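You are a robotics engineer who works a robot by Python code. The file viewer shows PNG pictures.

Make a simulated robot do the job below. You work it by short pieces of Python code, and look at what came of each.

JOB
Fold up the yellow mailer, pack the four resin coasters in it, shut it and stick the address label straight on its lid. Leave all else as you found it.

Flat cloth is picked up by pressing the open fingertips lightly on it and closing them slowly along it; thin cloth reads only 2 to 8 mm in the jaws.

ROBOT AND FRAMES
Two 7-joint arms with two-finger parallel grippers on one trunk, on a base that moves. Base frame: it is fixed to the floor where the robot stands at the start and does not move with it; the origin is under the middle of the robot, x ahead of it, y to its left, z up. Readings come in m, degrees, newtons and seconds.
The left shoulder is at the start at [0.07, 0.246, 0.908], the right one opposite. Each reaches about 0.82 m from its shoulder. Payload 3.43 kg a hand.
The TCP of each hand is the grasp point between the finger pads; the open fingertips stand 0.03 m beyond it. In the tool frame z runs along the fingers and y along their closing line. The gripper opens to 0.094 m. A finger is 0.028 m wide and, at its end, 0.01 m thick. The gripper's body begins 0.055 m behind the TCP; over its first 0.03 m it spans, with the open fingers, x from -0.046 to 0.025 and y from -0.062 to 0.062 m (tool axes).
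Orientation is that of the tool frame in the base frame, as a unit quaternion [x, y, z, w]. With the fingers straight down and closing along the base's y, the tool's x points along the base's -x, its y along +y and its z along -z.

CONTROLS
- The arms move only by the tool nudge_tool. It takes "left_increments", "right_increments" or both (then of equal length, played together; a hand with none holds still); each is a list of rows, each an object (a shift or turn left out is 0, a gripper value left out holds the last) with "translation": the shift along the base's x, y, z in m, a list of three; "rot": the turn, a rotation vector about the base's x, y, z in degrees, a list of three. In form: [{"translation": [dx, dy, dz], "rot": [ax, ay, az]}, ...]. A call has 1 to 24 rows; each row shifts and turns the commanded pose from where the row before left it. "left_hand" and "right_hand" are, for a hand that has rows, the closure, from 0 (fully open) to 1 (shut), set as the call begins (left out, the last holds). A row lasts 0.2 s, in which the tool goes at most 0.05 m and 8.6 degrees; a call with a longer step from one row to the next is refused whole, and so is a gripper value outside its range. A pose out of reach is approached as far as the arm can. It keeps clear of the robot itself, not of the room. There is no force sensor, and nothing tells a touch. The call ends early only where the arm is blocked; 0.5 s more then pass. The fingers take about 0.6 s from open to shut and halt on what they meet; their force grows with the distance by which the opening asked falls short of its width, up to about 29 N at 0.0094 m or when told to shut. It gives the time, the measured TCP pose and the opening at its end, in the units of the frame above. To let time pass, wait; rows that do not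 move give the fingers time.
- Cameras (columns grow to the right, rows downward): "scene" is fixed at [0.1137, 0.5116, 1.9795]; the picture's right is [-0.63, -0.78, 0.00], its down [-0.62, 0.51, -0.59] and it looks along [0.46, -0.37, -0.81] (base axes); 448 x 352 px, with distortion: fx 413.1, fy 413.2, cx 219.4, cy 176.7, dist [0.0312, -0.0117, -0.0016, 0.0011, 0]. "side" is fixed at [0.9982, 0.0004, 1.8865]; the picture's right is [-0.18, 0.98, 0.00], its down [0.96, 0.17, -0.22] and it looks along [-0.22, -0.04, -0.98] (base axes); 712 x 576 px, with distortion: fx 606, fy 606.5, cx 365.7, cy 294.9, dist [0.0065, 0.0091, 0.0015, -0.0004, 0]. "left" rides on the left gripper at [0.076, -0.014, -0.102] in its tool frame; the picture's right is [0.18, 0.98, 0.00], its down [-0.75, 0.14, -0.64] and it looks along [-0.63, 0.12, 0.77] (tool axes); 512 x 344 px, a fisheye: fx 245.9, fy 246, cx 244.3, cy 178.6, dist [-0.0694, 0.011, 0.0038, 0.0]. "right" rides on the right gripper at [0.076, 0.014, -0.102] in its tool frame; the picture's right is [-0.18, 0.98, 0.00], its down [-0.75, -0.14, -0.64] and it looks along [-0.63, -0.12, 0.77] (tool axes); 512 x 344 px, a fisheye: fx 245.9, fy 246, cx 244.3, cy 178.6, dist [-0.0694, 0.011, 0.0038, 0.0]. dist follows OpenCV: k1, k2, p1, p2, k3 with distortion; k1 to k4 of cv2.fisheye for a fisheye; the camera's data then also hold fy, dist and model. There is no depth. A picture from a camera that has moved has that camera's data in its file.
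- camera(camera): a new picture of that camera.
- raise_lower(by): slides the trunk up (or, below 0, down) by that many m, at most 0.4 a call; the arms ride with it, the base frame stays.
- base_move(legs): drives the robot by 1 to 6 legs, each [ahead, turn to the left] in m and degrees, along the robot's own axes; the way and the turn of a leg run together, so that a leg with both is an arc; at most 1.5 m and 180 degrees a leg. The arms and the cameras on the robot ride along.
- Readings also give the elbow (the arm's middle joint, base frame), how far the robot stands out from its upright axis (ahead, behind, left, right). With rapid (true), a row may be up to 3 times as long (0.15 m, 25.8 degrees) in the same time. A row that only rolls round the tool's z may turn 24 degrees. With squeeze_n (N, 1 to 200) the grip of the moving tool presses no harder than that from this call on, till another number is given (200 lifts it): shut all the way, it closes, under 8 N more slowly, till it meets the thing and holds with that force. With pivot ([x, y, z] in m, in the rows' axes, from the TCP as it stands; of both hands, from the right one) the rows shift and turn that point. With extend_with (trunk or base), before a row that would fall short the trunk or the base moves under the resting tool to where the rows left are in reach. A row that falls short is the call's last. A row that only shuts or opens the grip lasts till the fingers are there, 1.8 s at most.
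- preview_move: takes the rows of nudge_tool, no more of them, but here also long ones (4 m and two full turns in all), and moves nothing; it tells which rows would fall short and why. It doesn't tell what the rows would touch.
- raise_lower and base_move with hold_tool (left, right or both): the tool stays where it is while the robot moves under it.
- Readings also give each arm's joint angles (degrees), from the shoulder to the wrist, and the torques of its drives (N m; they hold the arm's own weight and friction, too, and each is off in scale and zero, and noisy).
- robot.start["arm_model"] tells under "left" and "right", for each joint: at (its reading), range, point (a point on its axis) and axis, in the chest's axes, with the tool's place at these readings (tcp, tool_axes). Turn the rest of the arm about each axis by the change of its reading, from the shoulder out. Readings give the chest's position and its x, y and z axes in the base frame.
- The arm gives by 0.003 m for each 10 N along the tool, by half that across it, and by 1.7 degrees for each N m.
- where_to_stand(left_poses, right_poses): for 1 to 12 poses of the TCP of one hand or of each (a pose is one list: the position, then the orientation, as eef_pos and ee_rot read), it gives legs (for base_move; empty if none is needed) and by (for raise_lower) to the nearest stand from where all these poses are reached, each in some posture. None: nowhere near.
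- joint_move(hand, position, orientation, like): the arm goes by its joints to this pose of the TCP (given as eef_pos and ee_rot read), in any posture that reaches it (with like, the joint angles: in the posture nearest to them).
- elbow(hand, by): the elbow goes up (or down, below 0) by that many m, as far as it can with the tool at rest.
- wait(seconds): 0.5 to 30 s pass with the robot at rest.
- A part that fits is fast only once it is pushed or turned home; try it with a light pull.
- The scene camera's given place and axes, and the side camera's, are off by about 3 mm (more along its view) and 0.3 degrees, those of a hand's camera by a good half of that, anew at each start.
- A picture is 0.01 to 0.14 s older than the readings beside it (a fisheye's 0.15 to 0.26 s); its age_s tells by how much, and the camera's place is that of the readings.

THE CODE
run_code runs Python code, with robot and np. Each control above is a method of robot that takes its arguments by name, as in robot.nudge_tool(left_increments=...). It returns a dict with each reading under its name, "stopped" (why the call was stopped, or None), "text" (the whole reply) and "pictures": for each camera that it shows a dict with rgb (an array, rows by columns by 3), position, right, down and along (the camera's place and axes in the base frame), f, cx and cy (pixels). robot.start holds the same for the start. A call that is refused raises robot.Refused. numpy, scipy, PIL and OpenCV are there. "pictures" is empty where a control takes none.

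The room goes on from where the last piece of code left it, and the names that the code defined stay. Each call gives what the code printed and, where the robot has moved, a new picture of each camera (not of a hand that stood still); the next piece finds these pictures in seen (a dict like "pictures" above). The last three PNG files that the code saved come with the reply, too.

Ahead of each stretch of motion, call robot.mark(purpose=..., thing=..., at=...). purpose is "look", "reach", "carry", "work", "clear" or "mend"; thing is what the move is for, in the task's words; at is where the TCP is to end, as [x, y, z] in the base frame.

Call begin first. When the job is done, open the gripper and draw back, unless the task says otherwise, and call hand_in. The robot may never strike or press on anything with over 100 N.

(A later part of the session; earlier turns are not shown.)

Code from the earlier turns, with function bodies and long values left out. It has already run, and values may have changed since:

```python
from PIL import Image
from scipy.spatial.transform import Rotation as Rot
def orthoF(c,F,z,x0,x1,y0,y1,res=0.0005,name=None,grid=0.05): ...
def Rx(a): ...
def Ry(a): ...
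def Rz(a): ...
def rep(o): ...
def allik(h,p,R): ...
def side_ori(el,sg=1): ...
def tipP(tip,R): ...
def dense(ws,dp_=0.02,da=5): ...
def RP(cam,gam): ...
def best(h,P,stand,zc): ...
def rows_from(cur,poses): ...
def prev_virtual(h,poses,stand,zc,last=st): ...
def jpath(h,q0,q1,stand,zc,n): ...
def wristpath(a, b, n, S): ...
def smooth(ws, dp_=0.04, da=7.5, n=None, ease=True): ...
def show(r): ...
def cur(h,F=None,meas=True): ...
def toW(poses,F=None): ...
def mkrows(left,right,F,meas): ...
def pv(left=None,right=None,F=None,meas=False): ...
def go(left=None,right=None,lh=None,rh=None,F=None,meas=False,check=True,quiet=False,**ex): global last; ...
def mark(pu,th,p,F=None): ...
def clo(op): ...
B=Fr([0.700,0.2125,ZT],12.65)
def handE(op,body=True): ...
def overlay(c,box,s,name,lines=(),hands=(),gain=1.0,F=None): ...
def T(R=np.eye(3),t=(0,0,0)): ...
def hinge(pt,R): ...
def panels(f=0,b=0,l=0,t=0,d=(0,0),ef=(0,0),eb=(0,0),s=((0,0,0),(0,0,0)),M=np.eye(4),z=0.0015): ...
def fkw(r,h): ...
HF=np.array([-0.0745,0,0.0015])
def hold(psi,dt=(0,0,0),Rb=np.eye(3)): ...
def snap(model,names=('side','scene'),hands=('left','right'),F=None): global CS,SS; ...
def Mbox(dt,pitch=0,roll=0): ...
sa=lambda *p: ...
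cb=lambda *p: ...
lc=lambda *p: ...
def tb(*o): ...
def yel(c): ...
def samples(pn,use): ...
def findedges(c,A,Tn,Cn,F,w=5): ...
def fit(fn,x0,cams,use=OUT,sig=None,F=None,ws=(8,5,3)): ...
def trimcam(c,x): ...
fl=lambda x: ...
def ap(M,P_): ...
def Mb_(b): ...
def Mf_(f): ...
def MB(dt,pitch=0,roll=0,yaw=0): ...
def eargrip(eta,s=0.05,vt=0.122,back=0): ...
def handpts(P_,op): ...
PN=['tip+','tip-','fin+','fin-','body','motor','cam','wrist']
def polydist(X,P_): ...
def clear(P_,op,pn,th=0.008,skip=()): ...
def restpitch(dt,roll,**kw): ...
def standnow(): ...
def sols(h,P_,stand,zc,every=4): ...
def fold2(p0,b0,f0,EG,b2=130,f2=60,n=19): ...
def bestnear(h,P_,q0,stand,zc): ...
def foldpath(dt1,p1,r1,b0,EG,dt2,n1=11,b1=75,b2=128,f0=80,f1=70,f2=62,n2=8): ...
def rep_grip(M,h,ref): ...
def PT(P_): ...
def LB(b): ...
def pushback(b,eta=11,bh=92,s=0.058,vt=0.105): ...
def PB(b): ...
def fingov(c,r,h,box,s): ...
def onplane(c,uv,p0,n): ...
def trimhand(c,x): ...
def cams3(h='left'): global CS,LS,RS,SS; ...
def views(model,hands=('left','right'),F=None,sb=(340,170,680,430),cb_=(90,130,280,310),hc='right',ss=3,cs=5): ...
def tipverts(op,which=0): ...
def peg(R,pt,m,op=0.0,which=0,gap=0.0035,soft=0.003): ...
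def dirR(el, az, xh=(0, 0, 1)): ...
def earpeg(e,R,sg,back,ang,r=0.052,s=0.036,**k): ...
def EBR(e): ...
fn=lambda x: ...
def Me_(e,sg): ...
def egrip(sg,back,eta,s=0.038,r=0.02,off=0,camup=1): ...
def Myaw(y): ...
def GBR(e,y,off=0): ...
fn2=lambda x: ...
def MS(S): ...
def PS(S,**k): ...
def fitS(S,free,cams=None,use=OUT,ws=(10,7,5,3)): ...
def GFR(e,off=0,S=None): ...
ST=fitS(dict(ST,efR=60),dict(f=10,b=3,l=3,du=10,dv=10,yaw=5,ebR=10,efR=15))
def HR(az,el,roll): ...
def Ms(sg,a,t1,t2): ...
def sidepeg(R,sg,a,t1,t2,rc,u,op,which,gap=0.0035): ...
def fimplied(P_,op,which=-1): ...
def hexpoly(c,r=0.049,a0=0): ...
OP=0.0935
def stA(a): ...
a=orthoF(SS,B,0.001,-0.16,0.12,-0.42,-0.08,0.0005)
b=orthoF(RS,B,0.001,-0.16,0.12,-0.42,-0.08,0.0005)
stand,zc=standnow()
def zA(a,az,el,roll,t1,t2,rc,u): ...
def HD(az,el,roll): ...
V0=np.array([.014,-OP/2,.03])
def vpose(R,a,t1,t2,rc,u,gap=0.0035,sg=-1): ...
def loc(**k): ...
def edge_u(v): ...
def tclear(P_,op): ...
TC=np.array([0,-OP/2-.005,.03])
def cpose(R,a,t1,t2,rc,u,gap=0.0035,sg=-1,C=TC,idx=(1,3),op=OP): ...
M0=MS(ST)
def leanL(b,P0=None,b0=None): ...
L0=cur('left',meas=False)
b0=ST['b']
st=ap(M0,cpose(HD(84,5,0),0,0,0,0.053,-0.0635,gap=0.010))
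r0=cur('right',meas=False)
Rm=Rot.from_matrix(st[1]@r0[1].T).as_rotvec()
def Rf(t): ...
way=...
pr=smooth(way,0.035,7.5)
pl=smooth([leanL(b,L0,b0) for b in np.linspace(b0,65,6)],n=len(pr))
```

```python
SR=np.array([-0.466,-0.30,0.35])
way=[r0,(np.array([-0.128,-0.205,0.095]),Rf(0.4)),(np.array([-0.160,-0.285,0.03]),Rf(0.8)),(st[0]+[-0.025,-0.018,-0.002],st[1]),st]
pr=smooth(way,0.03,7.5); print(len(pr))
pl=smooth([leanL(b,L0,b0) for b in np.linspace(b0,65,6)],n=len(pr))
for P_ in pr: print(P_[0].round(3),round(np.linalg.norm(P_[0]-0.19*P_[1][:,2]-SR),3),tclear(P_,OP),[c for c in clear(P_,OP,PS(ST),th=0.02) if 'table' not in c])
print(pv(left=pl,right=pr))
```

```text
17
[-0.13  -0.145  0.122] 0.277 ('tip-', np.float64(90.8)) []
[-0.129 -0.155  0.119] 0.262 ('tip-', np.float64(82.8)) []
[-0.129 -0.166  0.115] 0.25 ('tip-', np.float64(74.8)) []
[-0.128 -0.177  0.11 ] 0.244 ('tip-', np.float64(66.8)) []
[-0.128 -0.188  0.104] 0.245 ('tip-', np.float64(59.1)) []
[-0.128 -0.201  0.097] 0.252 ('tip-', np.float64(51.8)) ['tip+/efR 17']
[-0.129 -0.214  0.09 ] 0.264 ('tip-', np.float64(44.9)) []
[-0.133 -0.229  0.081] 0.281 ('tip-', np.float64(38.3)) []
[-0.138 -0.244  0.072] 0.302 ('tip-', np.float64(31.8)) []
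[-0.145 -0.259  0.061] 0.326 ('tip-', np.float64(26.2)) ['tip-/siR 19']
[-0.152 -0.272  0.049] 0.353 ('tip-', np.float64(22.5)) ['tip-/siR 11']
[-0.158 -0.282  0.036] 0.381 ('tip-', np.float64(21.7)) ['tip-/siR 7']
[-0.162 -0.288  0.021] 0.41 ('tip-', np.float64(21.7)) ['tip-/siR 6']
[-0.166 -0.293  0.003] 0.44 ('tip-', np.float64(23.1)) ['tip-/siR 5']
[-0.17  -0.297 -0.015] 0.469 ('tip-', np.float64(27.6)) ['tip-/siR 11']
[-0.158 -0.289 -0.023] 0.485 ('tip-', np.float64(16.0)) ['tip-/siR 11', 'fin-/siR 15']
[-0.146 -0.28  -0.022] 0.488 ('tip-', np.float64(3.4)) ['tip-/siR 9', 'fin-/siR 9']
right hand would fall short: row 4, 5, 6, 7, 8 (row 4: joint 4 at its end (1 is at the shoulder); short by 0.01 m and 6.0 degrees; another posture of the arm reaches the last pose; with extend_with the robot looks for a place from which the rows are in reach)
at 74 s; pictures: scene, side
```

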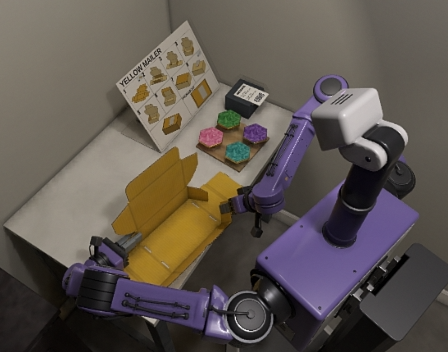

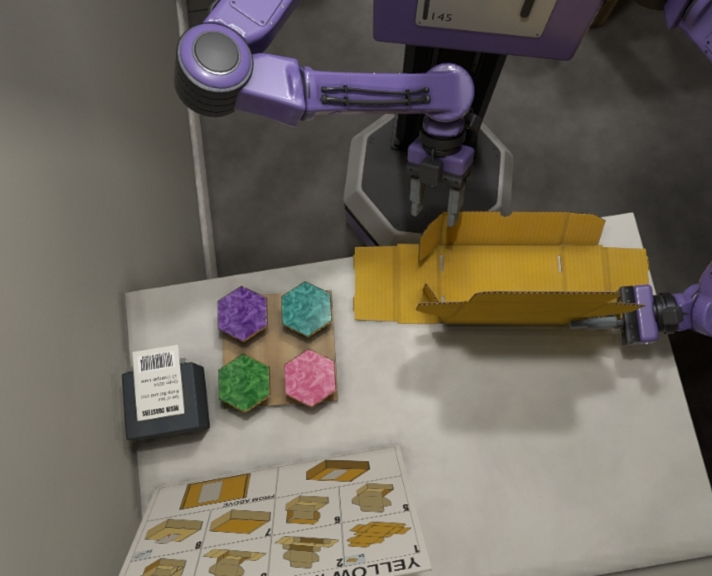

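```python
way=[r0,(np.array([-0.108,-0.215,0.092]),Rf(0.36)),(np.array([-0.165,-0.298,0.04]),Rf(0.8)),(st[0]+[-0.03,-0.022,-0.002],st[1]),st]
pr=smooth(way,0.03,7.5); print(len(pr))
pl=smooth([leanL(b,L0,b0) for b in np.linspace(b0,65,6)],n=len(pr))
for P_ in pr: print(P_[0].round(3),round(np.linalg.norm(P_[0]-0.19*P_[1][:,2]-SR),3),tclear(P_,OP),[c for c in clear(P_,OP,PS(ST),th=0.02) if 'table' not in c])
print(pv(left=pl,right=pr))
```

```text
17
[-0.125 -0.149  0.121] 0.28 ('tip-', np.float64(86.4)) []
[-0.118 -0.163  0.115] 0.269 ('tip-', np.float64(74.0)) []
[-0.113 -0.177  0.109] 0.261 ('tip-', np.float64(63.5)) []
[-0.11  -0.191  0.103] 0.259 ('tip-', np.float64(54.8)) ['tip+/efR 19']
[-0.108 -0.205  0.097] 0.263 ('tip-', np.float64(47.6)) ['tip+/efR 7']
[-0.108 -0.22   0.09 ] 0.272 ('tip-', np.float64(41.5)) ['tip+/efR 7']
[-0.113 -0.235  0.083] 0.284 ('tip-', np.float64(36.6)) []
[-0.122 -0.251  0.077] 0.298 ('tip-', np.float64(32.4)) []
[-0.133 -0.267  0.07 ] 0.315 ('tip-', np.float64(29.6)) []
[-0.145 -0.28   0.063] 0.335 ('tip-', np.float64(28.8)) []
[-0.155 -0.291  0.054] 0.358 ('tip-', np.float64(29.7)) []
[-0.164 -0.297  0.043] 0.382 ('tip-', np.float64(30.6)) []
[-0.168 -0.3    0.027] 0.409 ('tip-', np.float64(29.9)) ['tip-/siR 19']
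[-0.172 -0.301  0.006] 0.441 ('tip-', np.float64(30.5)) ['tip-/siR 14']
[-0.176 -0.302 -0.018] 0.473 ('tip-', np.float64(34.4)) ['tip-/siR 18']
[-0.158 -0.289 -0.023] 0.485 ('tip-', np.float64(16.2)) ['tip-/siR 11', 'fin-/siR 15']
[-0.146 -0.28  -0.022] 0.488 ('tip-', np.float64(3.4)) ['tip-/siR 9', 'fin-/siR 9']
every row is in reach
at 74 s; pictures: scene, side
```

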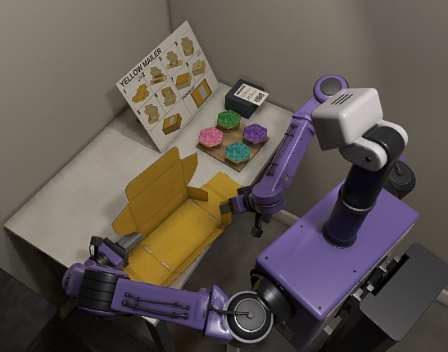

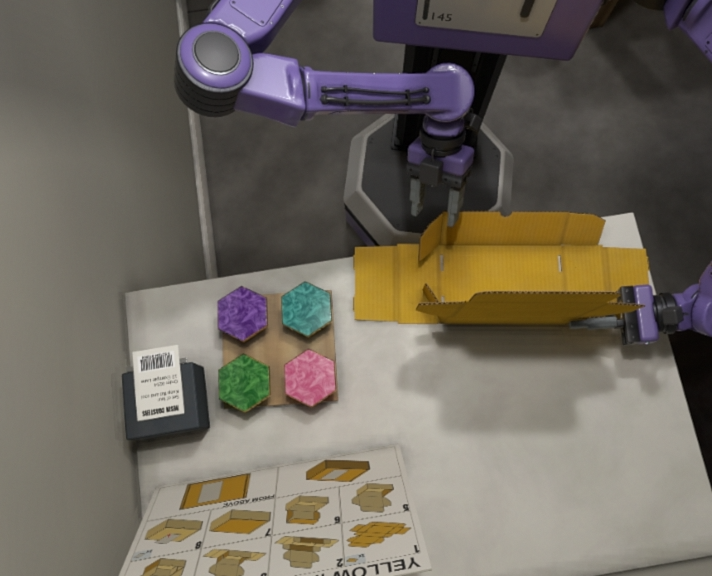

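```python
way=[r0,(np.array([-0.108,-0.215,0.092]),Rf(0.36)),(np.array([-0.165,-0.298,0.04]),Rf(0.8)),(st[0]+[-0.028,-0.02,-0.001],st[1])]
pr=smooth(way,0.03,7.5)
pl=smooth([leanL(b,L0,b0) for b in np.linspace(b0,65,6)],n=len(pr))
mark('reach','right side flap of the mailer',st[0])
go(left=pl,right=pr)
cams3()
ST=fitS(dict(ST,b=65,l=-6),dict(f=8,b=5,l=8,du=4,dv=4,yaw=2,efR=8,ebR=8))
views(PS(ST).values(),hc='right')
```

```text
t 79.2 stopped None
left box [0.0878 0.1167 0.0506] z [-0.1  -0.97 -0.22] x [ 0.42 -0.25  0.87] open 0.0067 [93.6, 34.1, 17.8, 59.6, 76.6, -98.0, 95.3]
right box [-0.1744 -0.3002 -0.0243] z [ 0.15  0.98 -0.09] x [-0.01 -0.09 -1.  ] open 0.0557 [90.9, 29.6, 2.9, 90.4, -150.4, 98.9, -28.7]
base [0.2269, 0.0561, 3.6] chest z 1.153
 err left [-1.2 -0.2 -1.2] [-0.  -0.3  0.1]
 err right [-0.1  0.2 -1.6] [-0.  -0.2  0.3]
Traceback (most recent call last):
  File "code72", line 6, in <module>
    cams3()
    ~~~~~^^
  File "code53", line 14, in cams3
    SS=trimcam(avg('side',3),TR['side']); CS=trimcam(avg('scene',3),TR['scene']); LS=trimhand(avg('left',2),TR['left']); RS=avg('right',2)
                                                                                     ~~~~~~~~^^^^^^^^^^^^^^^^^^^^^^^^^^
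  File "code53", line 8, in trimhand
    c=dict(c); A_=Rm(c).T; return trimcam(c,np.r_[A_@x[:3],A_@x[3:]])
                  ~~^^^
TypeError: 'numpy.ndarray' object is not callable
at 79 s; pictures: scene, right, left, side
```

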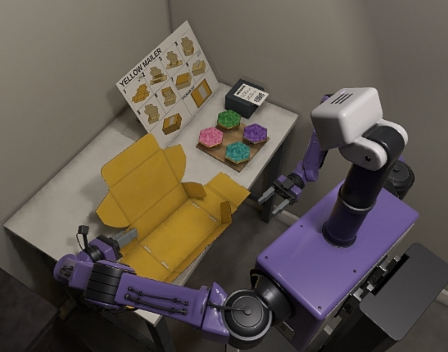

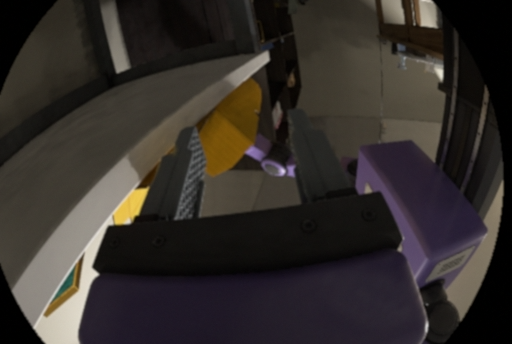

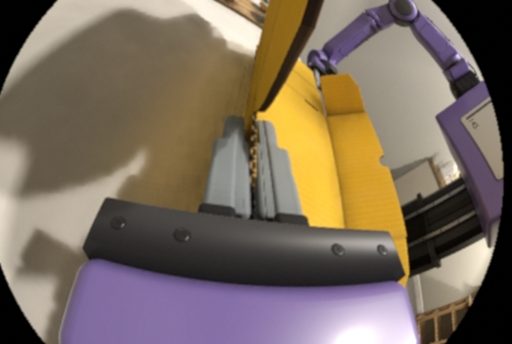

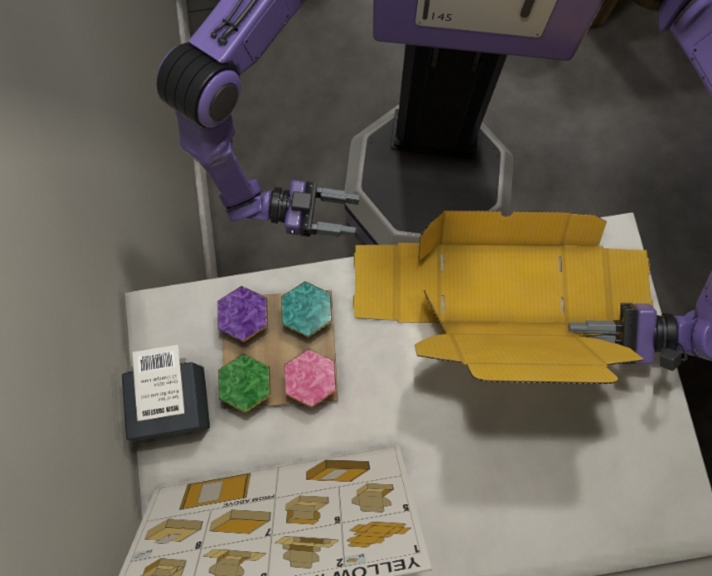

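```python
import types,builtins
G=globals(); used={}
def names(co):
    s=set(co.co_names)
    for c in co.co_consts:
        if isinstance(c,types.CodeType): s|=names(c)
    return s
for k,f in list(G.items()):
    if isinstance(f,types.FunctionType) and f.__globals__ is G:
        for n in names(f.__code__):
            if n in G and not isinstance(G[n],(types.FunctionType,types.ModuleType)): used.setdefault(n,[]).append(k)
print({k:v[:4] for k,v in used.items()})
print([k for k,f in G.items() if isinstance(f,types.FunctionType)])
```

```text
{'Rm': ['proj', 'ray', 'trimhand', 'Rf'], 'robot': ['avg', 'prev_virtual', 'pv', 'go'], 'S0': ['s', 's2'], 'C0': ['c_', 'c2'], 'L0': ['l'], 'R': ['orthoF', 'chain', 'dp', 'best'], 'Rot': ['pose', 'ik', 'interp', 'dense'], 'AM': ['fk', 'ik', 'chain', 'allik'], 'ZT': ['chain', 'dp', 'best', 'prev_virtual'], 'Fr': ['chain', 'dp', 'best', 'prev_virtual'], 'SW': ['allik'], 'PchipInterpolator': ['smooth'], 'B': ['show', 'cur', 'toW', 'go'], 'last': ['cur', 'mkrows', 'go', 'overlay'], 'CMD': ['cur', 'mkrows', 'go'], 'HF': ['hold', 'Mbox', 'MB', 'fimplied'], 'GR': ['hold', 'foldpath', 'fold2'], 'SS': ['snap', 'sa', 'cams3', 'views'], 'CS': ['snap', 'cb', 'cams3', 'views'], 'LS': ['lc', 'cams3', 'views', 'fitS'], 'x': ['fit'], 'a': ['fn', 'standnow'], 'PN': ['clear', 'tclear'], 'dt2': ['fold2'], 'RS': ['cams3', 'views', 'fitS'], 'TR': ['cams3'], 'EG2': ['LB'], 'M2': ['LB', 'pushback'], 'M3': ['EBR'], 'Mcur': ['Myaw'], 'HL': ['Myaw'], 'bb': ['GBR'], 'ST': ['GFR', 'loc'], 'OP': ['stA', 'zA'], 'UR': ['stA'], 'M0': ['zA', 'leanL'], 'V0': ['vpose'], 'r0': ['Rf']}
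['crop', 'K', 'proj', 'ray', 'onz', 'tri', 'avg', 'ortho', 'up', 's', 'c_', 'l', 's2', 'c2', 'orthoF', 'pose', 'drawpts', 'boxedges', 'big', 'handE', 'rv', 'fk', 'ik', 'nrm', 'ori', 'Rx', 'Ry', 'Rz', 'front_pose', 'chain', 'interp', 'rep', 'rvv', 'ang1', 'dec3', 'allik', 'dp', 'back_pose', 'side_ori', 'tipP', 'dense', 'RP', 'best', 'rows_from', 'prev_virtual', 'jpath', 'wristpath', 'smooth', 'show', 'cur', 'toW', 'mkrows', 'pv', 'go', 'mark', 'clo', 'overlay', 'T', 'hinge', 'panels', 'fkw', 'hold', 'snap', 'Mbox', 'sa', 'cb', 'lc', 'tb', 'least_squares', 'map_coordinates', 'gaussian_filter', 'yel', 'samples', 'findedges', 'fit', 'trimcam', 'fl', 'fn', 'ap', 'Mb_', 'Mf_', 'MB', 'eargrip', 'handpts', 'polydist', 'clear', 'restpitch', 'foldpath', 'standnow', 'sols', 'fold2', 'bestnear', 'cams3', 'views', 'rep_grip', 'PT', 'f', 'LB', 'pushback', 'PB', 'fingov', 'onplane', 'trimhand', 'tipverts', 'peg', 'dirR', 'earpeg', 'EBR', 'Me_', 'egrip', 'Myaw', 'GBR', 'fn2', 'MS', 'PS', 'fitS', 'GFR', 'brentq', 'HR', 'Ms', 'sidepeg', 'fimplied', 'hexpoly', 'stA', 'zA', 'HD', 'vpose', 'loc', 'edge_u', 'tclear', 'cpose', 'leanL', 'Rf', 'names']
at 79 s; pictures: none, as the robot has not moved
```

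```python
def Rm(c): return np.array([c['right'],c['down'],c['along']])
cams3()
ST=fitS(dict(ST,b=65,l=-6),dict(f=8,b=5,l=8,du=4,dv=4,yaw=2,efR=8,ebR=8))
views(PS(ST).values(),hc='right')
```

```text
{'f': 54.4, 'b': 65.0, 'l': -1.9, 'du': -14.5, 'dv': -4.8, 'yaw': -3.6, 'efR': 51.2, 'ebR': 62.3} [134, 158, 77, 46] 0.52
at 79 s; pictures: a.png, b.png, c.png
```

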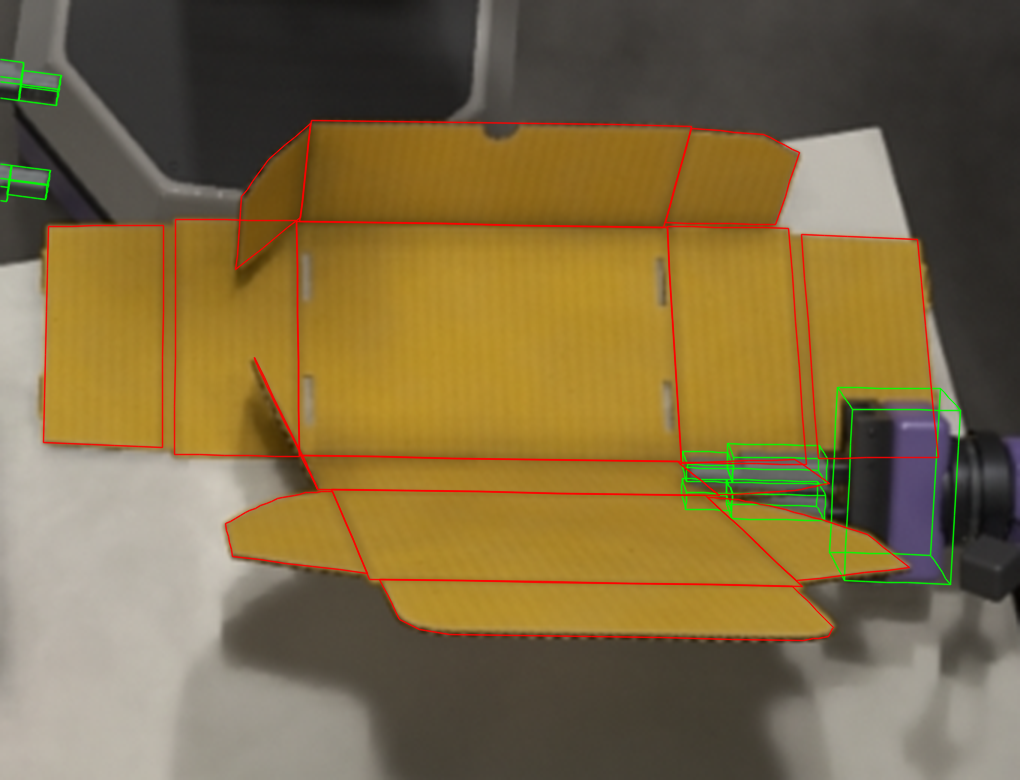

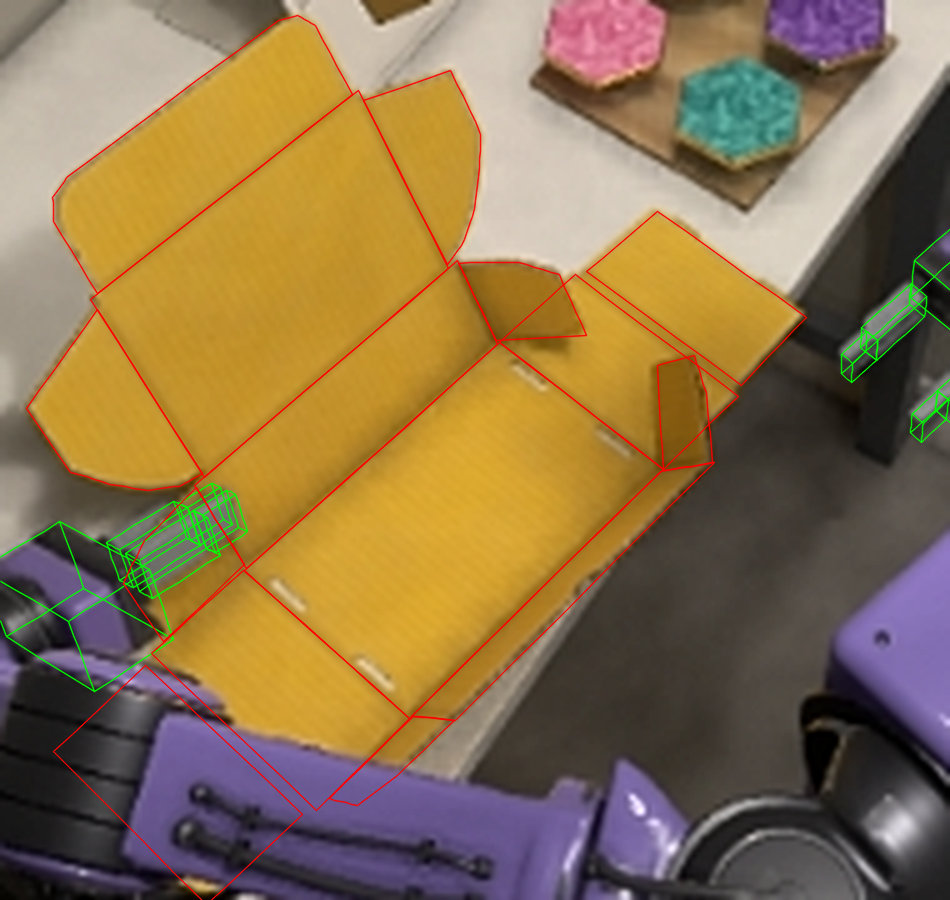

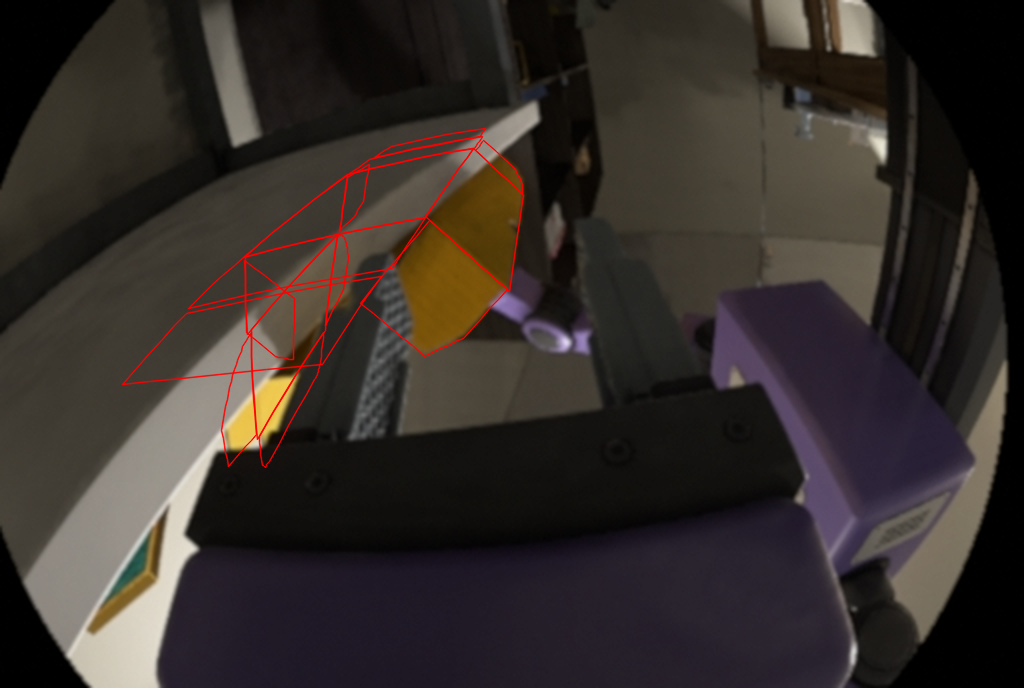

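```python
M0=MS(ST)
keys=[(0,0,0,.053,-.0605,(84,5,0),.010),(6,0,0,.053,-.0605,(84,5,0),.0035),(13,2,2,.050,-.060,(83,5,2),.0035),(25,7,6,.041,-.053,(81,6,6),.0035),(45,14,11,.031,-.048,(77,7,13),.0035),(65,18,13,.026,-.047,(73,9,21),.0035)]
W=[ap(M0,cpose(HD(*o),a_,t1,t2,rc,u,gap=g)) for a_,t1,t2,rc,u,o,g in keys]
W.append(ap(M0,vpose(HD(68,10,30),88,16,10,.012,-.05)))
for P_ in W: print(P_[0].round(4),(P_[0]+P_[1]@TC).round(4),tclear(P_,OP))
r0=cur('right',meas=False)
pa=smooth([r0,(W[0][0]+[-0.008,-0.004,0],W[0][1]),W[0]],0.015,7.5)
pb=smooth(W,0.014,6); print(len(pa),len(pb))
for P_ in pa+pb: print(P_[0].round(3),tclear(P_,OP),[c for c in clear(P_,OP,PS(ST,f=48),th=0.012,skip=('siR','soR')) if 'table' not in c])
print(pv(right=(pa+pb)[:24]))
```

```text
[-0.1469 -0.2785 -0.0217] [-0.0909 -0.2577 -0.0244] ('tip-', np.float64(3.6))
[-0.1469 -0.2796  0.0009] [-0.0909 -0.2588 -0.0017] ('tip-', np.float64(4.2))
[-0.1466 -0.2754  0.0195] [-0.0902 -0.2554  0.0187] ('tip-', np.float64(5.7))
[-0.139  -0.2572  0.0484] [-0.0822 -0.2388  0.0506] ('tip-', np.float64(36.3))
[-0.132  -0.216   0.0792] [-0.0748 -0.2005  0.0871] ('cam', np.float64(40.3))
[-0.1278 -0.1728  0.0908] [-0.0712 -0.1594  0.1044] ('cam', np.float64(37.5))
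[-0.1282 -0.1292  0.0912] [-0.0731 -0.1178  0.1115] ('cam', np.float64(43.9))
4 17
[-0.169 -0.294 -0.022] ('tip-', np.float64(27.8)) []
[-0.161 -0.287 -0.022] ('tip-', np.float64(18.8)) []
[-0.152 -0.281 -0.022] ('tip-', np.float64(8.9)) []
[-0.147 -0.279 -0.022] ('tip-', np.float64(3.6)) []
[-0.147 -0.279 -0.012] ('tip-', np.float64(3.8)) []
[-0.147 -0.28   0.001] ('tip-', np.float64(4.2)) []
[-0.147 -0.277  0.014] ('tip-', np.float64(3.6)) []
[-0.146 -0.272  0.027] ('tip-', np.float64(13.1)) []
[-0.142 -0.266  0.038] ('tip-', np.float64(25.1)) []
[-0.139 -0.257  0.048] ('tip-', np.float64(36.1)) []
[-0.137 -0.248  0.058] ('tip-', np.float64(46.8)) []
[-0.135 -0.238  0.066] ('cam', np.float64(46.9)) []
[-0.133 -0.227  0.074] ('cam', np.float64(43.4)) []
[-0.132 -0.215  0.08 ] ('cam', np.float64(39.9)) []
[-0.13  -0.202  0.084] ('cam', np.float64(37.3)) []
[-0.129 -0.19   0.088] ('cam', np.float64(36.5)) []
[-0.128 -0.176  0.091] ('cam', np.float64(37.2)) []
[-0.128 -0.163  0.091] ('cam', np.float64(38.4)) ['tip+/front 12']
[-0.128 -0.149  0.091] ('cam', np.float64(40.2)) ['tip+/front 5', 'tip+/efR 6']
[-0.128 -0.136  0.091] ('cam', np.float64(42.6)) ['tip+/front 5', 'tip+/efR 9', 'fin+/front 12']
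[-0.128 -0.129  0.091] ('cam', np.float64(43.9)) ['tip+/front 4', 'tip+/efR 11', 'fin+/front 10', 'fin+/efR 11']
every row is in reach
at 79 s; pictures: scene, side
```

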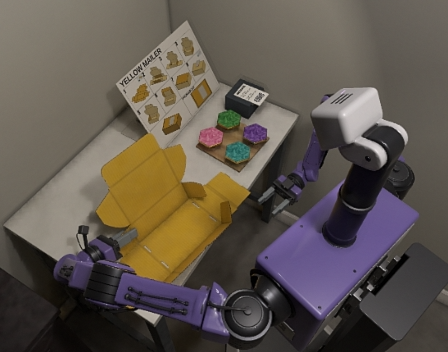

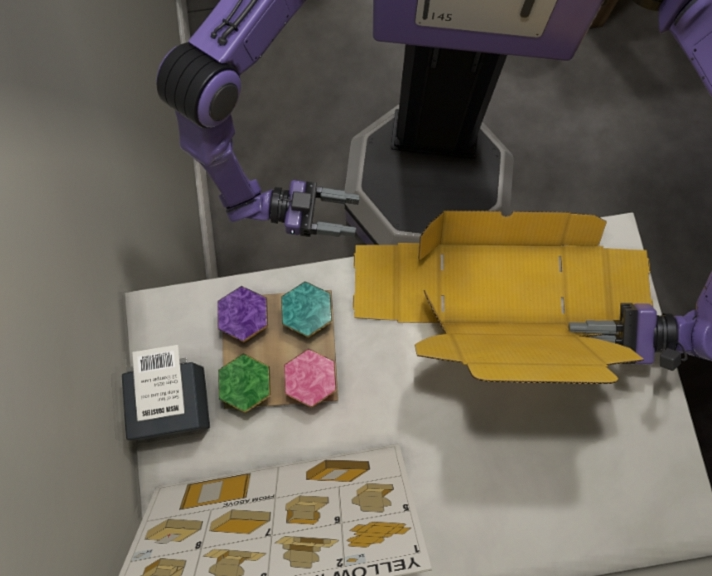

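```python
keys[-1]=(65,18,13,.026,-.047,(76,9,21),.0035); keys[-2]=(45,14,11,.031,-.048,(79,7,13),.0035)
W=[ap(M0,cpose(HD(*o),a_,t1,t2,rc,u,gap=g)) for a_,t1,t2,rc,u,o,g in keys]
W.append(ap(M0,vpose(HD(73,10,30),88,16,10,.012,-.05)))
pb=smooth(W,0.014,6)
mark('work','right side wall of the mailer',pb[10][0])
go(right=pa+pb[:11],rh=0.0)
cams3()
ST=fitS(dict(ST,aR=50,s1R=14,s2R=11),dict(f=8,b=3,l=5,du=4,dv=4,yaw=3,efR=12,ebR=12,aR=12,s1R=12,s2R=12))
views(PS(ST).values(),hc='left')
```

```text
t 82.7 stopped None
left box [0.0881 0.1171 0.0508] z [-0.1  -0.97 -0.23] x [ 0.43 -0.25  0.87] open 0.0067 [93.5, 34.0, 17.8, 59.3, 76.5, -98.3, 95.7]
right box [-0.128  -0.2067  0.0842] z [ 0.26  0.96 -0.13] x [ 0.22 -0.19 -0.96] open 0.0933 [113.6, 24.4, 6.0, 115.0, -126.5, 79.4, -36.8]
base [0.227, 0.0561, 3.6] chest z 1.1529
 err right [ 1.7 -1.   0.2] [ 0.  0. -0.]
{'f': 56.9, 'b': 60.9, 'l': -0.1, 'du': -26.9, 'dv': 8.1, 'yaw': -7.4, 'efR': 56.3, 'ebR': 62.2, 'aR': 54.8, 's1R': -4.8, 's2R': 3.9} [45, 152, 39, 16] 0.55
at 83 s; pictures: scene, right, side, a.png, b.png, c.png
```

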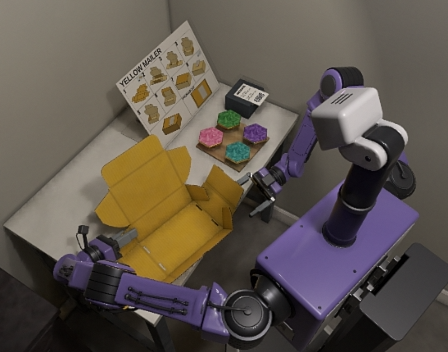

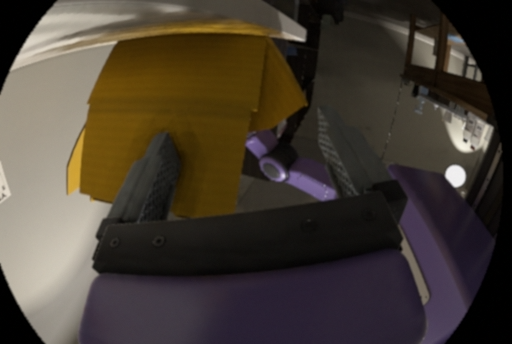

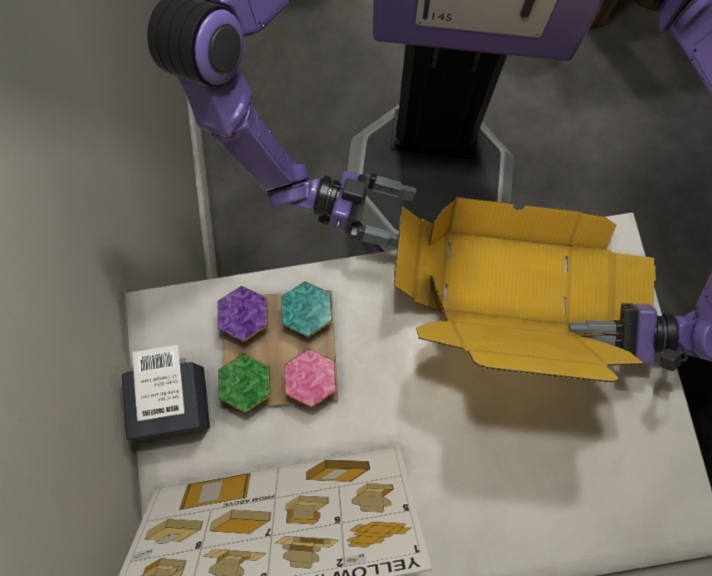

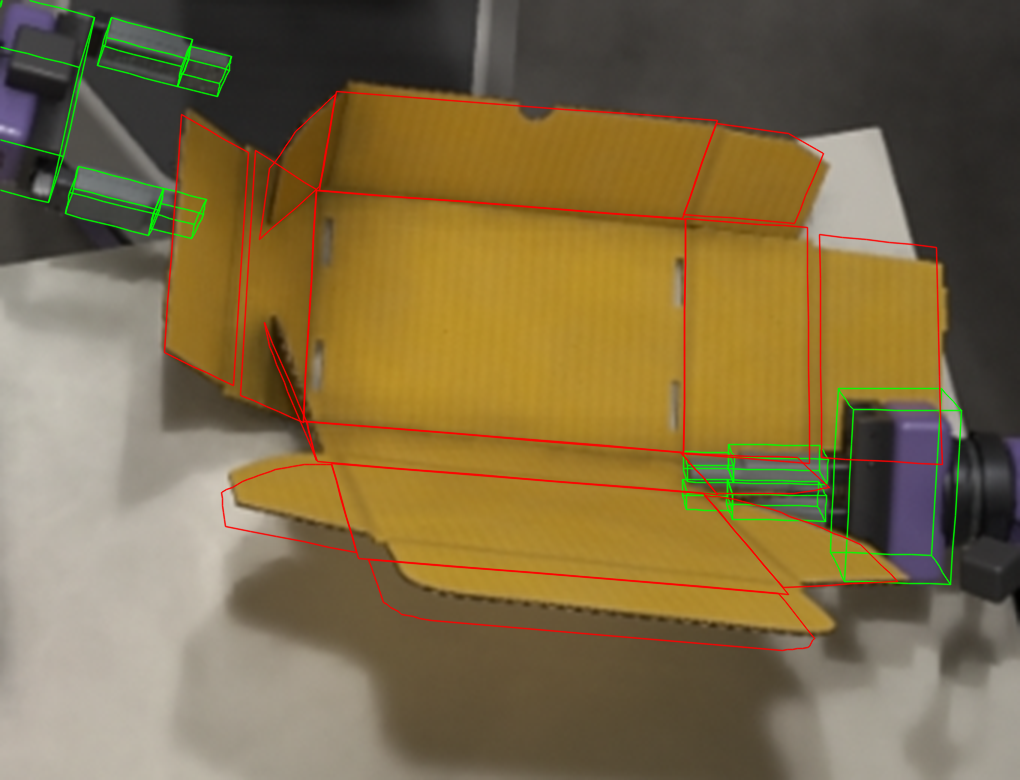

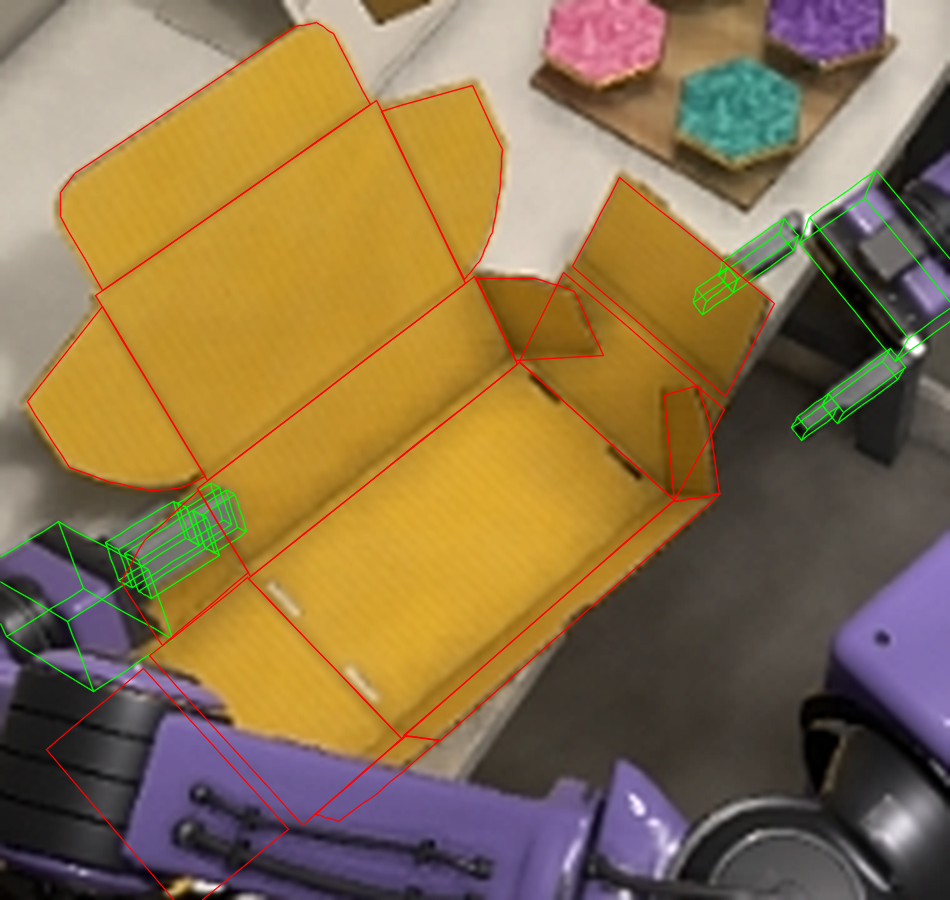

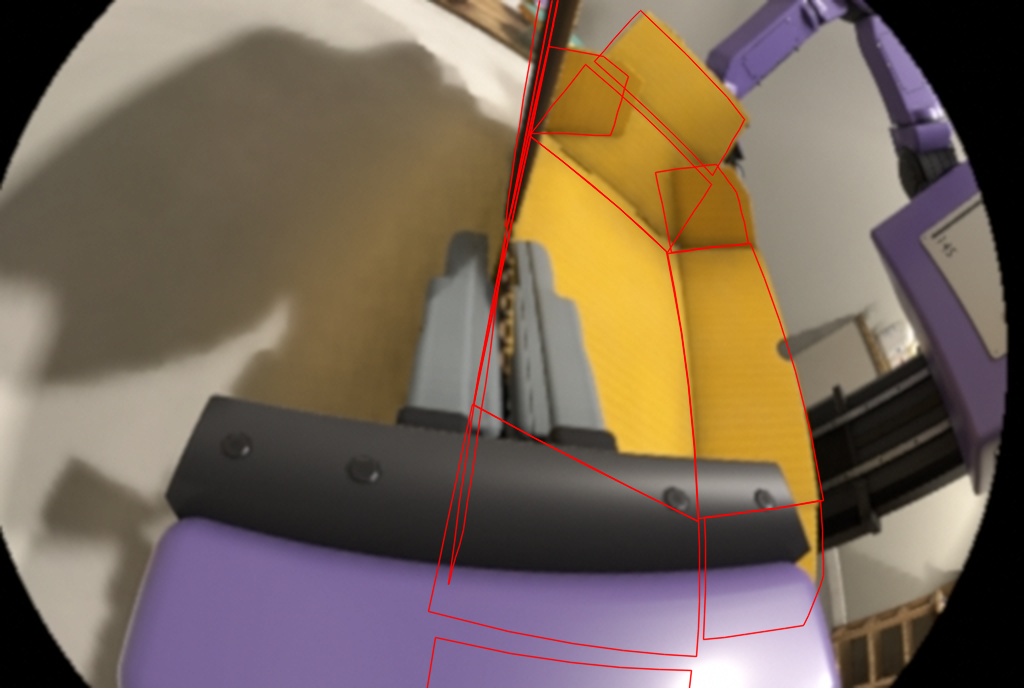

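```python
S_=dict(ST,b=65,yaw=-10,roll=-3,dz=3,l=-2,aR=48,s1R=3,s2R=3)
S_=fitS(S_,dict(f=8,b=4,du=8,dv=8,dz=8,yaw=4,roll=4,pitch=3,efR=12,ebR=12,aR=12,s1R=8,s2R=8),ws=(14,10,7,5,3))
S_=fitS(S_,dict(f=8,b=4,l=2,du=8,dv=8,dz=8,yaw=4,roll=4,pitch=3,efR=12,ebR=12,aR=12,s1R=8,s2R=8,aL=3,ebL=10))
views(PS(S_).values(),hc='right')
pn=PS(S_); print(pn['bot'].round(4))
```

```text
{'f': 52.2, 'b': 65.4, 'du': -22.8, 'dv': 11.5, 'dz': 5.1, 'yaw': -8.5, 'roll': -1.5, 'pitch': 0.3, 'efR': 51.7, 'ebR': 72.5, 'aR': 49.6, 's1R': 1.3, 's2R': 2.8} [89, 156, 69, 49] 0.46
{'f': 51.8, 'b': 66.5, 'l': -3.3, 'du': -22.6, 'dv': 11.9, 'dz': 4.8, 'yaw': -8.6, 'roll': -1.5, 'pitch': 0.5, 'efR': 53.3, 'ebR': 73.4, 'aR': 49.9, 's1R': 0.5, 's2R': 2.9, 'aL': -0.4, 'ebL': 23.3} [98, 154, 69, 45] 0.39
[[-0.1144 -0.1028  0.0094]
 [ 0.033  -0.125   0.0082]
 [ 0.0675  0.1043  0.0021]
 [-0.0799  0.1265  0.0033]
 [-0.1144 -0.1028  0.0094]]
at 83 s; pictures: a.png, b.png, c.png
```

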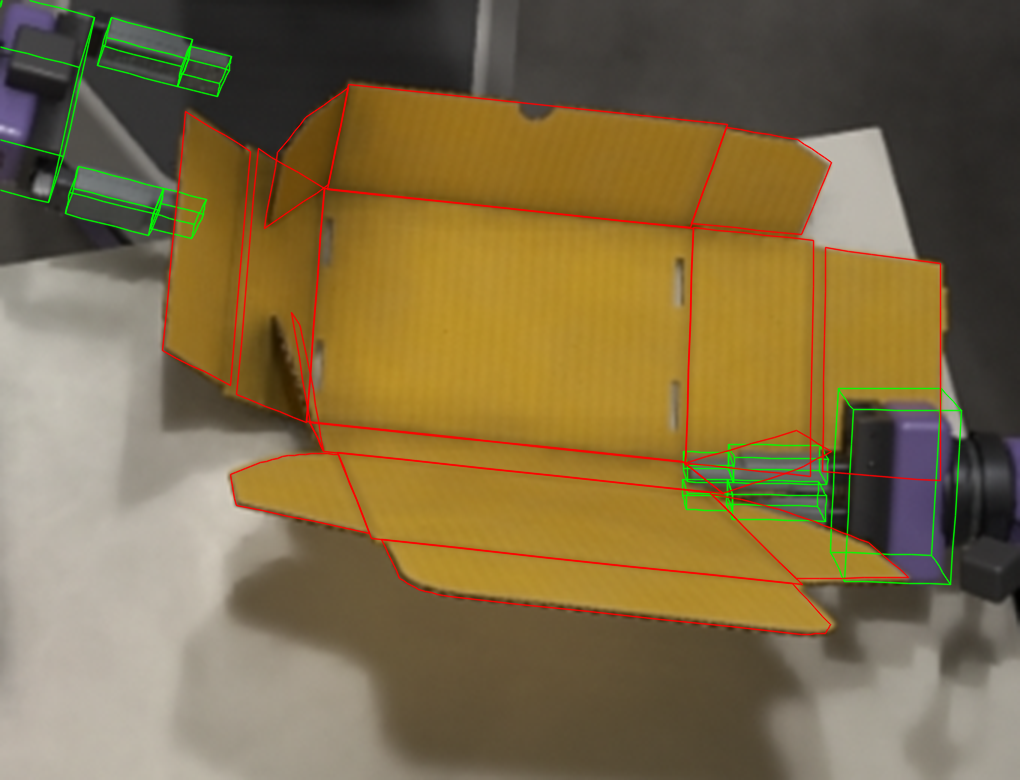

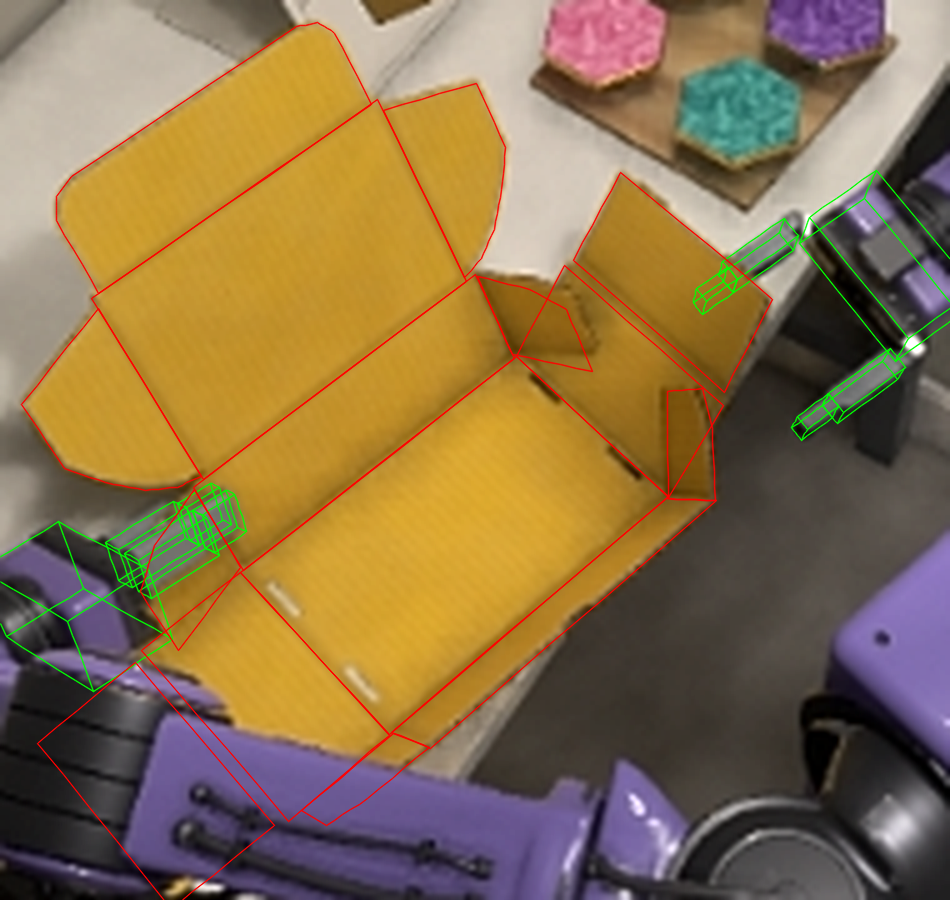

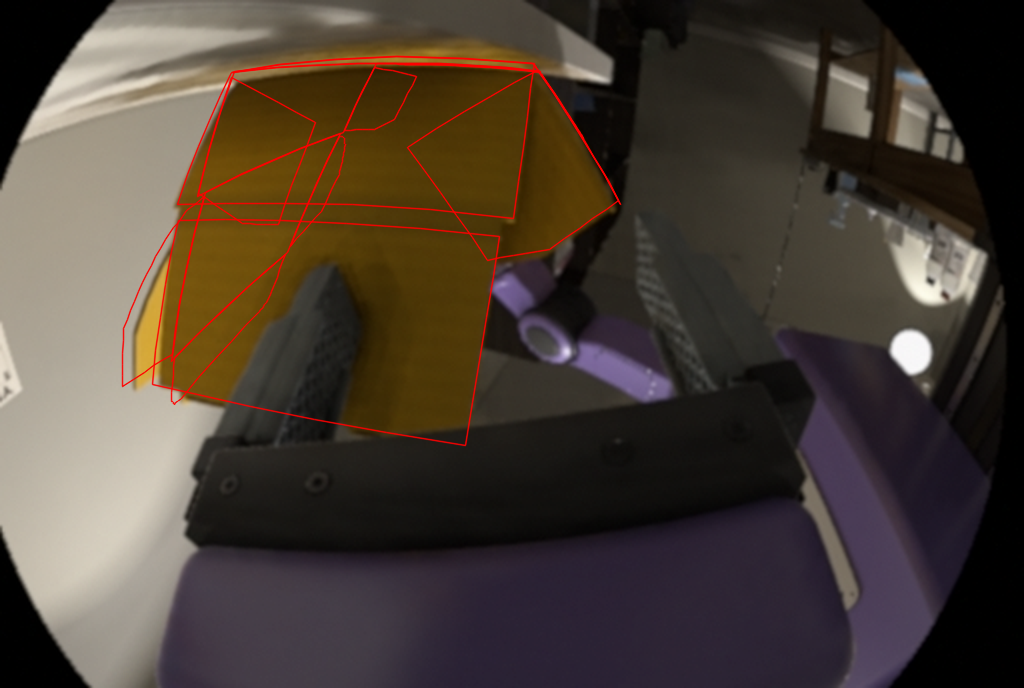

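```python
ST=dict(S_,ebL=9,ebR=66,aL=0)
M1=MS(ST); iM1=np.linalg.inv(M1)
r0=cur('right',meas=False); rl=ap(iM1,r0)
for nm,q in[('V0',V0),('Vup',V0*[-1,1,1]),('F0',V0*[1,-1,1]),('Fup',V0*[-1,-1,1])]: print(nm,(rl[0]+rl[1]@q).round(4))
print('z',rl[1][:,2].round(2),np.degrees(np.arctan2(rl[1][1,2],rl[1][0,2])))
CL=np.array([.0745,.114,.0015])
Sold=dict(ST,du=-13.8,dv=-6.27,dz=0,roll=0,pitch=0,yaw=-3.0)
def MebL(b,e): return Mb_(b)@hinge([0,.114,.0015],Rx(e))
GL=ap(np.linalg.inv(MS(Sold)@MebL(89.74,3)),L0)      # left grip in the ear's frame
cB=(MS(Sold)@np.r_[CL,1])[:3]; print('corner',cB.round(4),(M1@np.r_[CL,1])[:3].round(4))
def Mc(yaw,roll=0,pitch=0,c=None):
    R_=Rz(yaw)@Rx(roll)@Ry(pitch); return T(R_,(cB if c is None else c)-R_@CL)
l0=cur('left',meas=False)
lf=ap(Mc(-8.6)@MebL(87,19),GL); print(l0[0].round(4),lf[0].round(4),lf[1][:,2].round(2),lf[1][:,0].round(2))
def pivpath(P0,P1,c,ts):
    w=Rot.from_matrix(P1[1]@P0[1].T).as_rotvec(); q=P0[1].T@(c-P0[0]); c1=P1[0]+P1[1]@q
    return [((c+(c1-c)*t)-Rot.from_rotvec(w*t).as_matrix()@P0[1]@q,Rot.from_rotvec(w*t).as_matrix()@P0[1]) for t in ts]
def opose(R,a,h,u,gap=0.0035,sg=-1):
    # V0 on the outer wall's plane at distance h from its hinge
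    M1_=Ms(sg,a,0,0)[0]; m=-M1_[:3,2]; pt=ap(M1_,(np.array([u,sg*(.116+h),.0015]),np.eye(3)))[0]
    V=np.array([[x_,-OP/2-y_,.03] for x_ in(-.014,.014) for y_ in(0,.01)])@R.T
    return pt+m*(gap+(R@V0)@m-(V@m).min())-R@V0,R
for h,ro,u in[(.072,36,-.025),(.072,36,-.015),(.065,36,-.015),(.08,36,-.03)]:
    for az in(95,85,75,65):
        P_=opose(HD(az,8,ro),89,h,u); print(h,ro,u,az,'f %.1f r %.3f'%fimplied(P_,OP,1),(P_[0]+P_[1]@[0,OP/2,.03]).round(3),[c for c in clear(P_,OP,loc(f=50,b=87,efR=90,ebR=90,aR=89,s1R=2,s2R=3,roll=0,pitch=0,dz=0),th=0.01) if 'table' not in c],tclear(ap(Mc(-8.6),P_),OP))
```

```text
V0 [-0.0229 -0.1982  0.0693]
Vup [-0.03   -0.1945  0.0961]
F0 [-0.1127 -0.1901  0.0445]
Fup [-0.1198 -0.1864  0.0713]
z [ 0.12  0.99 -0.1 ] 83.17002877011633
corner [0.0665 0.0998 0.0015] [0.0672 0.1024 0.0022]
[0.089  0.1169 0.0518] [0.0653 0.1173 0.0565] [ 0.16 -0.96 -0.24] [ 0.11 -0.23  0.97]
0.072 36 -0.025 95 f -1.0 r 0.000 [-0.108 -0.138  0.03 ] ['tip-/soR 4', 'tip-/siR 4'] ('cam', np.float64(-24.5))
0.072 36 -0.025 85 f -1.0 r 0.000 [-0.109 -0.125  0.03 ] ['tip+/front 9', 'tip+/efR 9', 'tip-/soR 6', 'tip-/siR 3'] ('cam', np.float64(-0.2))
0.072 36 -0.025 75 f 47.9 r 0.057 [-0.108 -0.113  0.03 ] ['tip+/front 4', 'tip+/efR 5', 'tip-/soR 8', 'tip-/siR 3'] ('cam', np.float64(13.7))
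0.072 36 -0.025 65 f 51.7 r 0.054 [-0.104 -0.101  0.03 ] ['tip+/front 0', 'tip+/efR 5', 'tip-/soR 9', 'tip-/siR 3', 'fin+/front 6', 'fin+/efR 6'] ('cam', np.float64(33.6))
0.072 36 -0.015 95 f -1.0 r 0.000 [-0.098 -0.138  0.03 ] ['tip-/soR 4', 'tip-/siR 4'] ('cam', np.float64(-34.1))
0.072 36 -0.015 85 f -1.0 r 0.000 [-0.099 -0.125  0.03 ] ['tip+/front 7', 'tip+/efR 7', 'tip-/soR 6', 'tip-/siR 3'] ('cam', np.float64(-9.9))
0.072 36 -0.015 75 f 56.6 r 0.034 [-0.098 -0.113  0.03 ] ['tip+/front -1', 'tip+/efR -1', 'tip-/soR 8', 'tip-/siR 3'] ('cam', np.float64(7.9))
0.072 36 -0.015 65 f 64.1 r 0.021 [-0.094 -0.101  0.03 ] ['tip+/front -1', 'tip+/efR -1', 'tip-/soR 9', 'tip-/siR 3', 'fin+/front 1', 'fin+/efR 1'] ('cam', np.float64(24.6))
0.065 36 -0.015 95 f -1.0 r 0.000 [-0.098 -0.138  0.023] ['tip-/soR 4', 'tip-/siR 3'] ('cam', np.float64(-42.4))
0.065 36 -0.015 85 f -1.0 r 0.000 [-0.099 -0.125  0.023] ['tip+/front 8', 'tip+/efR 8', 'tip-/soR 5', 'tip-/siR 3'] ('cam', np.float64(-18.0))
0.065 36 -0.015 75 f 51.4 r 0.045 [-0.098 -0.112  0.023] ['tip+/front 1', 'tip+/efR 2', 'tip-/soR 5', 'tip-/siR 3'] ('cam', np.float64(2.6))
0.065 36 -0.015 65 f 56.5 r 0.042 [-0.094 -0.101  0.023] ['tip+/front -1', 'tip+/efR 2', 'tip-/soR 6', 'tip-/siR 3', 'fin+/front 3', 'fin+/efR 3'] ('cam', np.float64(22.4))
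0.08 36 -0.03 95 f -1.0 r 0.000 [-0.113 -0.138  0.038] ['tip-/soR 7', 'tip-/siR 4'] ('cam', np.float64(-7.2))
0.08 36 -0.03 85 f -1.0 r 0.000 [-0.114 -0.125  0.038] ['tip+/front 9', 'tip+/efR 9', 'tip-/soR 8', 'tip-/siR 4'] ('cam', np.float64(8.5))
0.08 36 -0.03 75 f 49.4 r 0.066 [-0.113 -0.113  0.038] ['tip+/front 3', 'tip+/efR 3', 'tip-/siR 4'] ('cam', np.float64(23.0))
0.08 36 -0.03 65 f 52.6 r 0.063 [-0.109 -0.101  0.038] ['tip+/front -1', 'tip+/efR 4', 'tip-/siR 4', 'fin+/front 5', 'fin+/efR 5'] ('cam', np.float64(41.2))
at 83 s; pictures: none, as the robot has not moved
```

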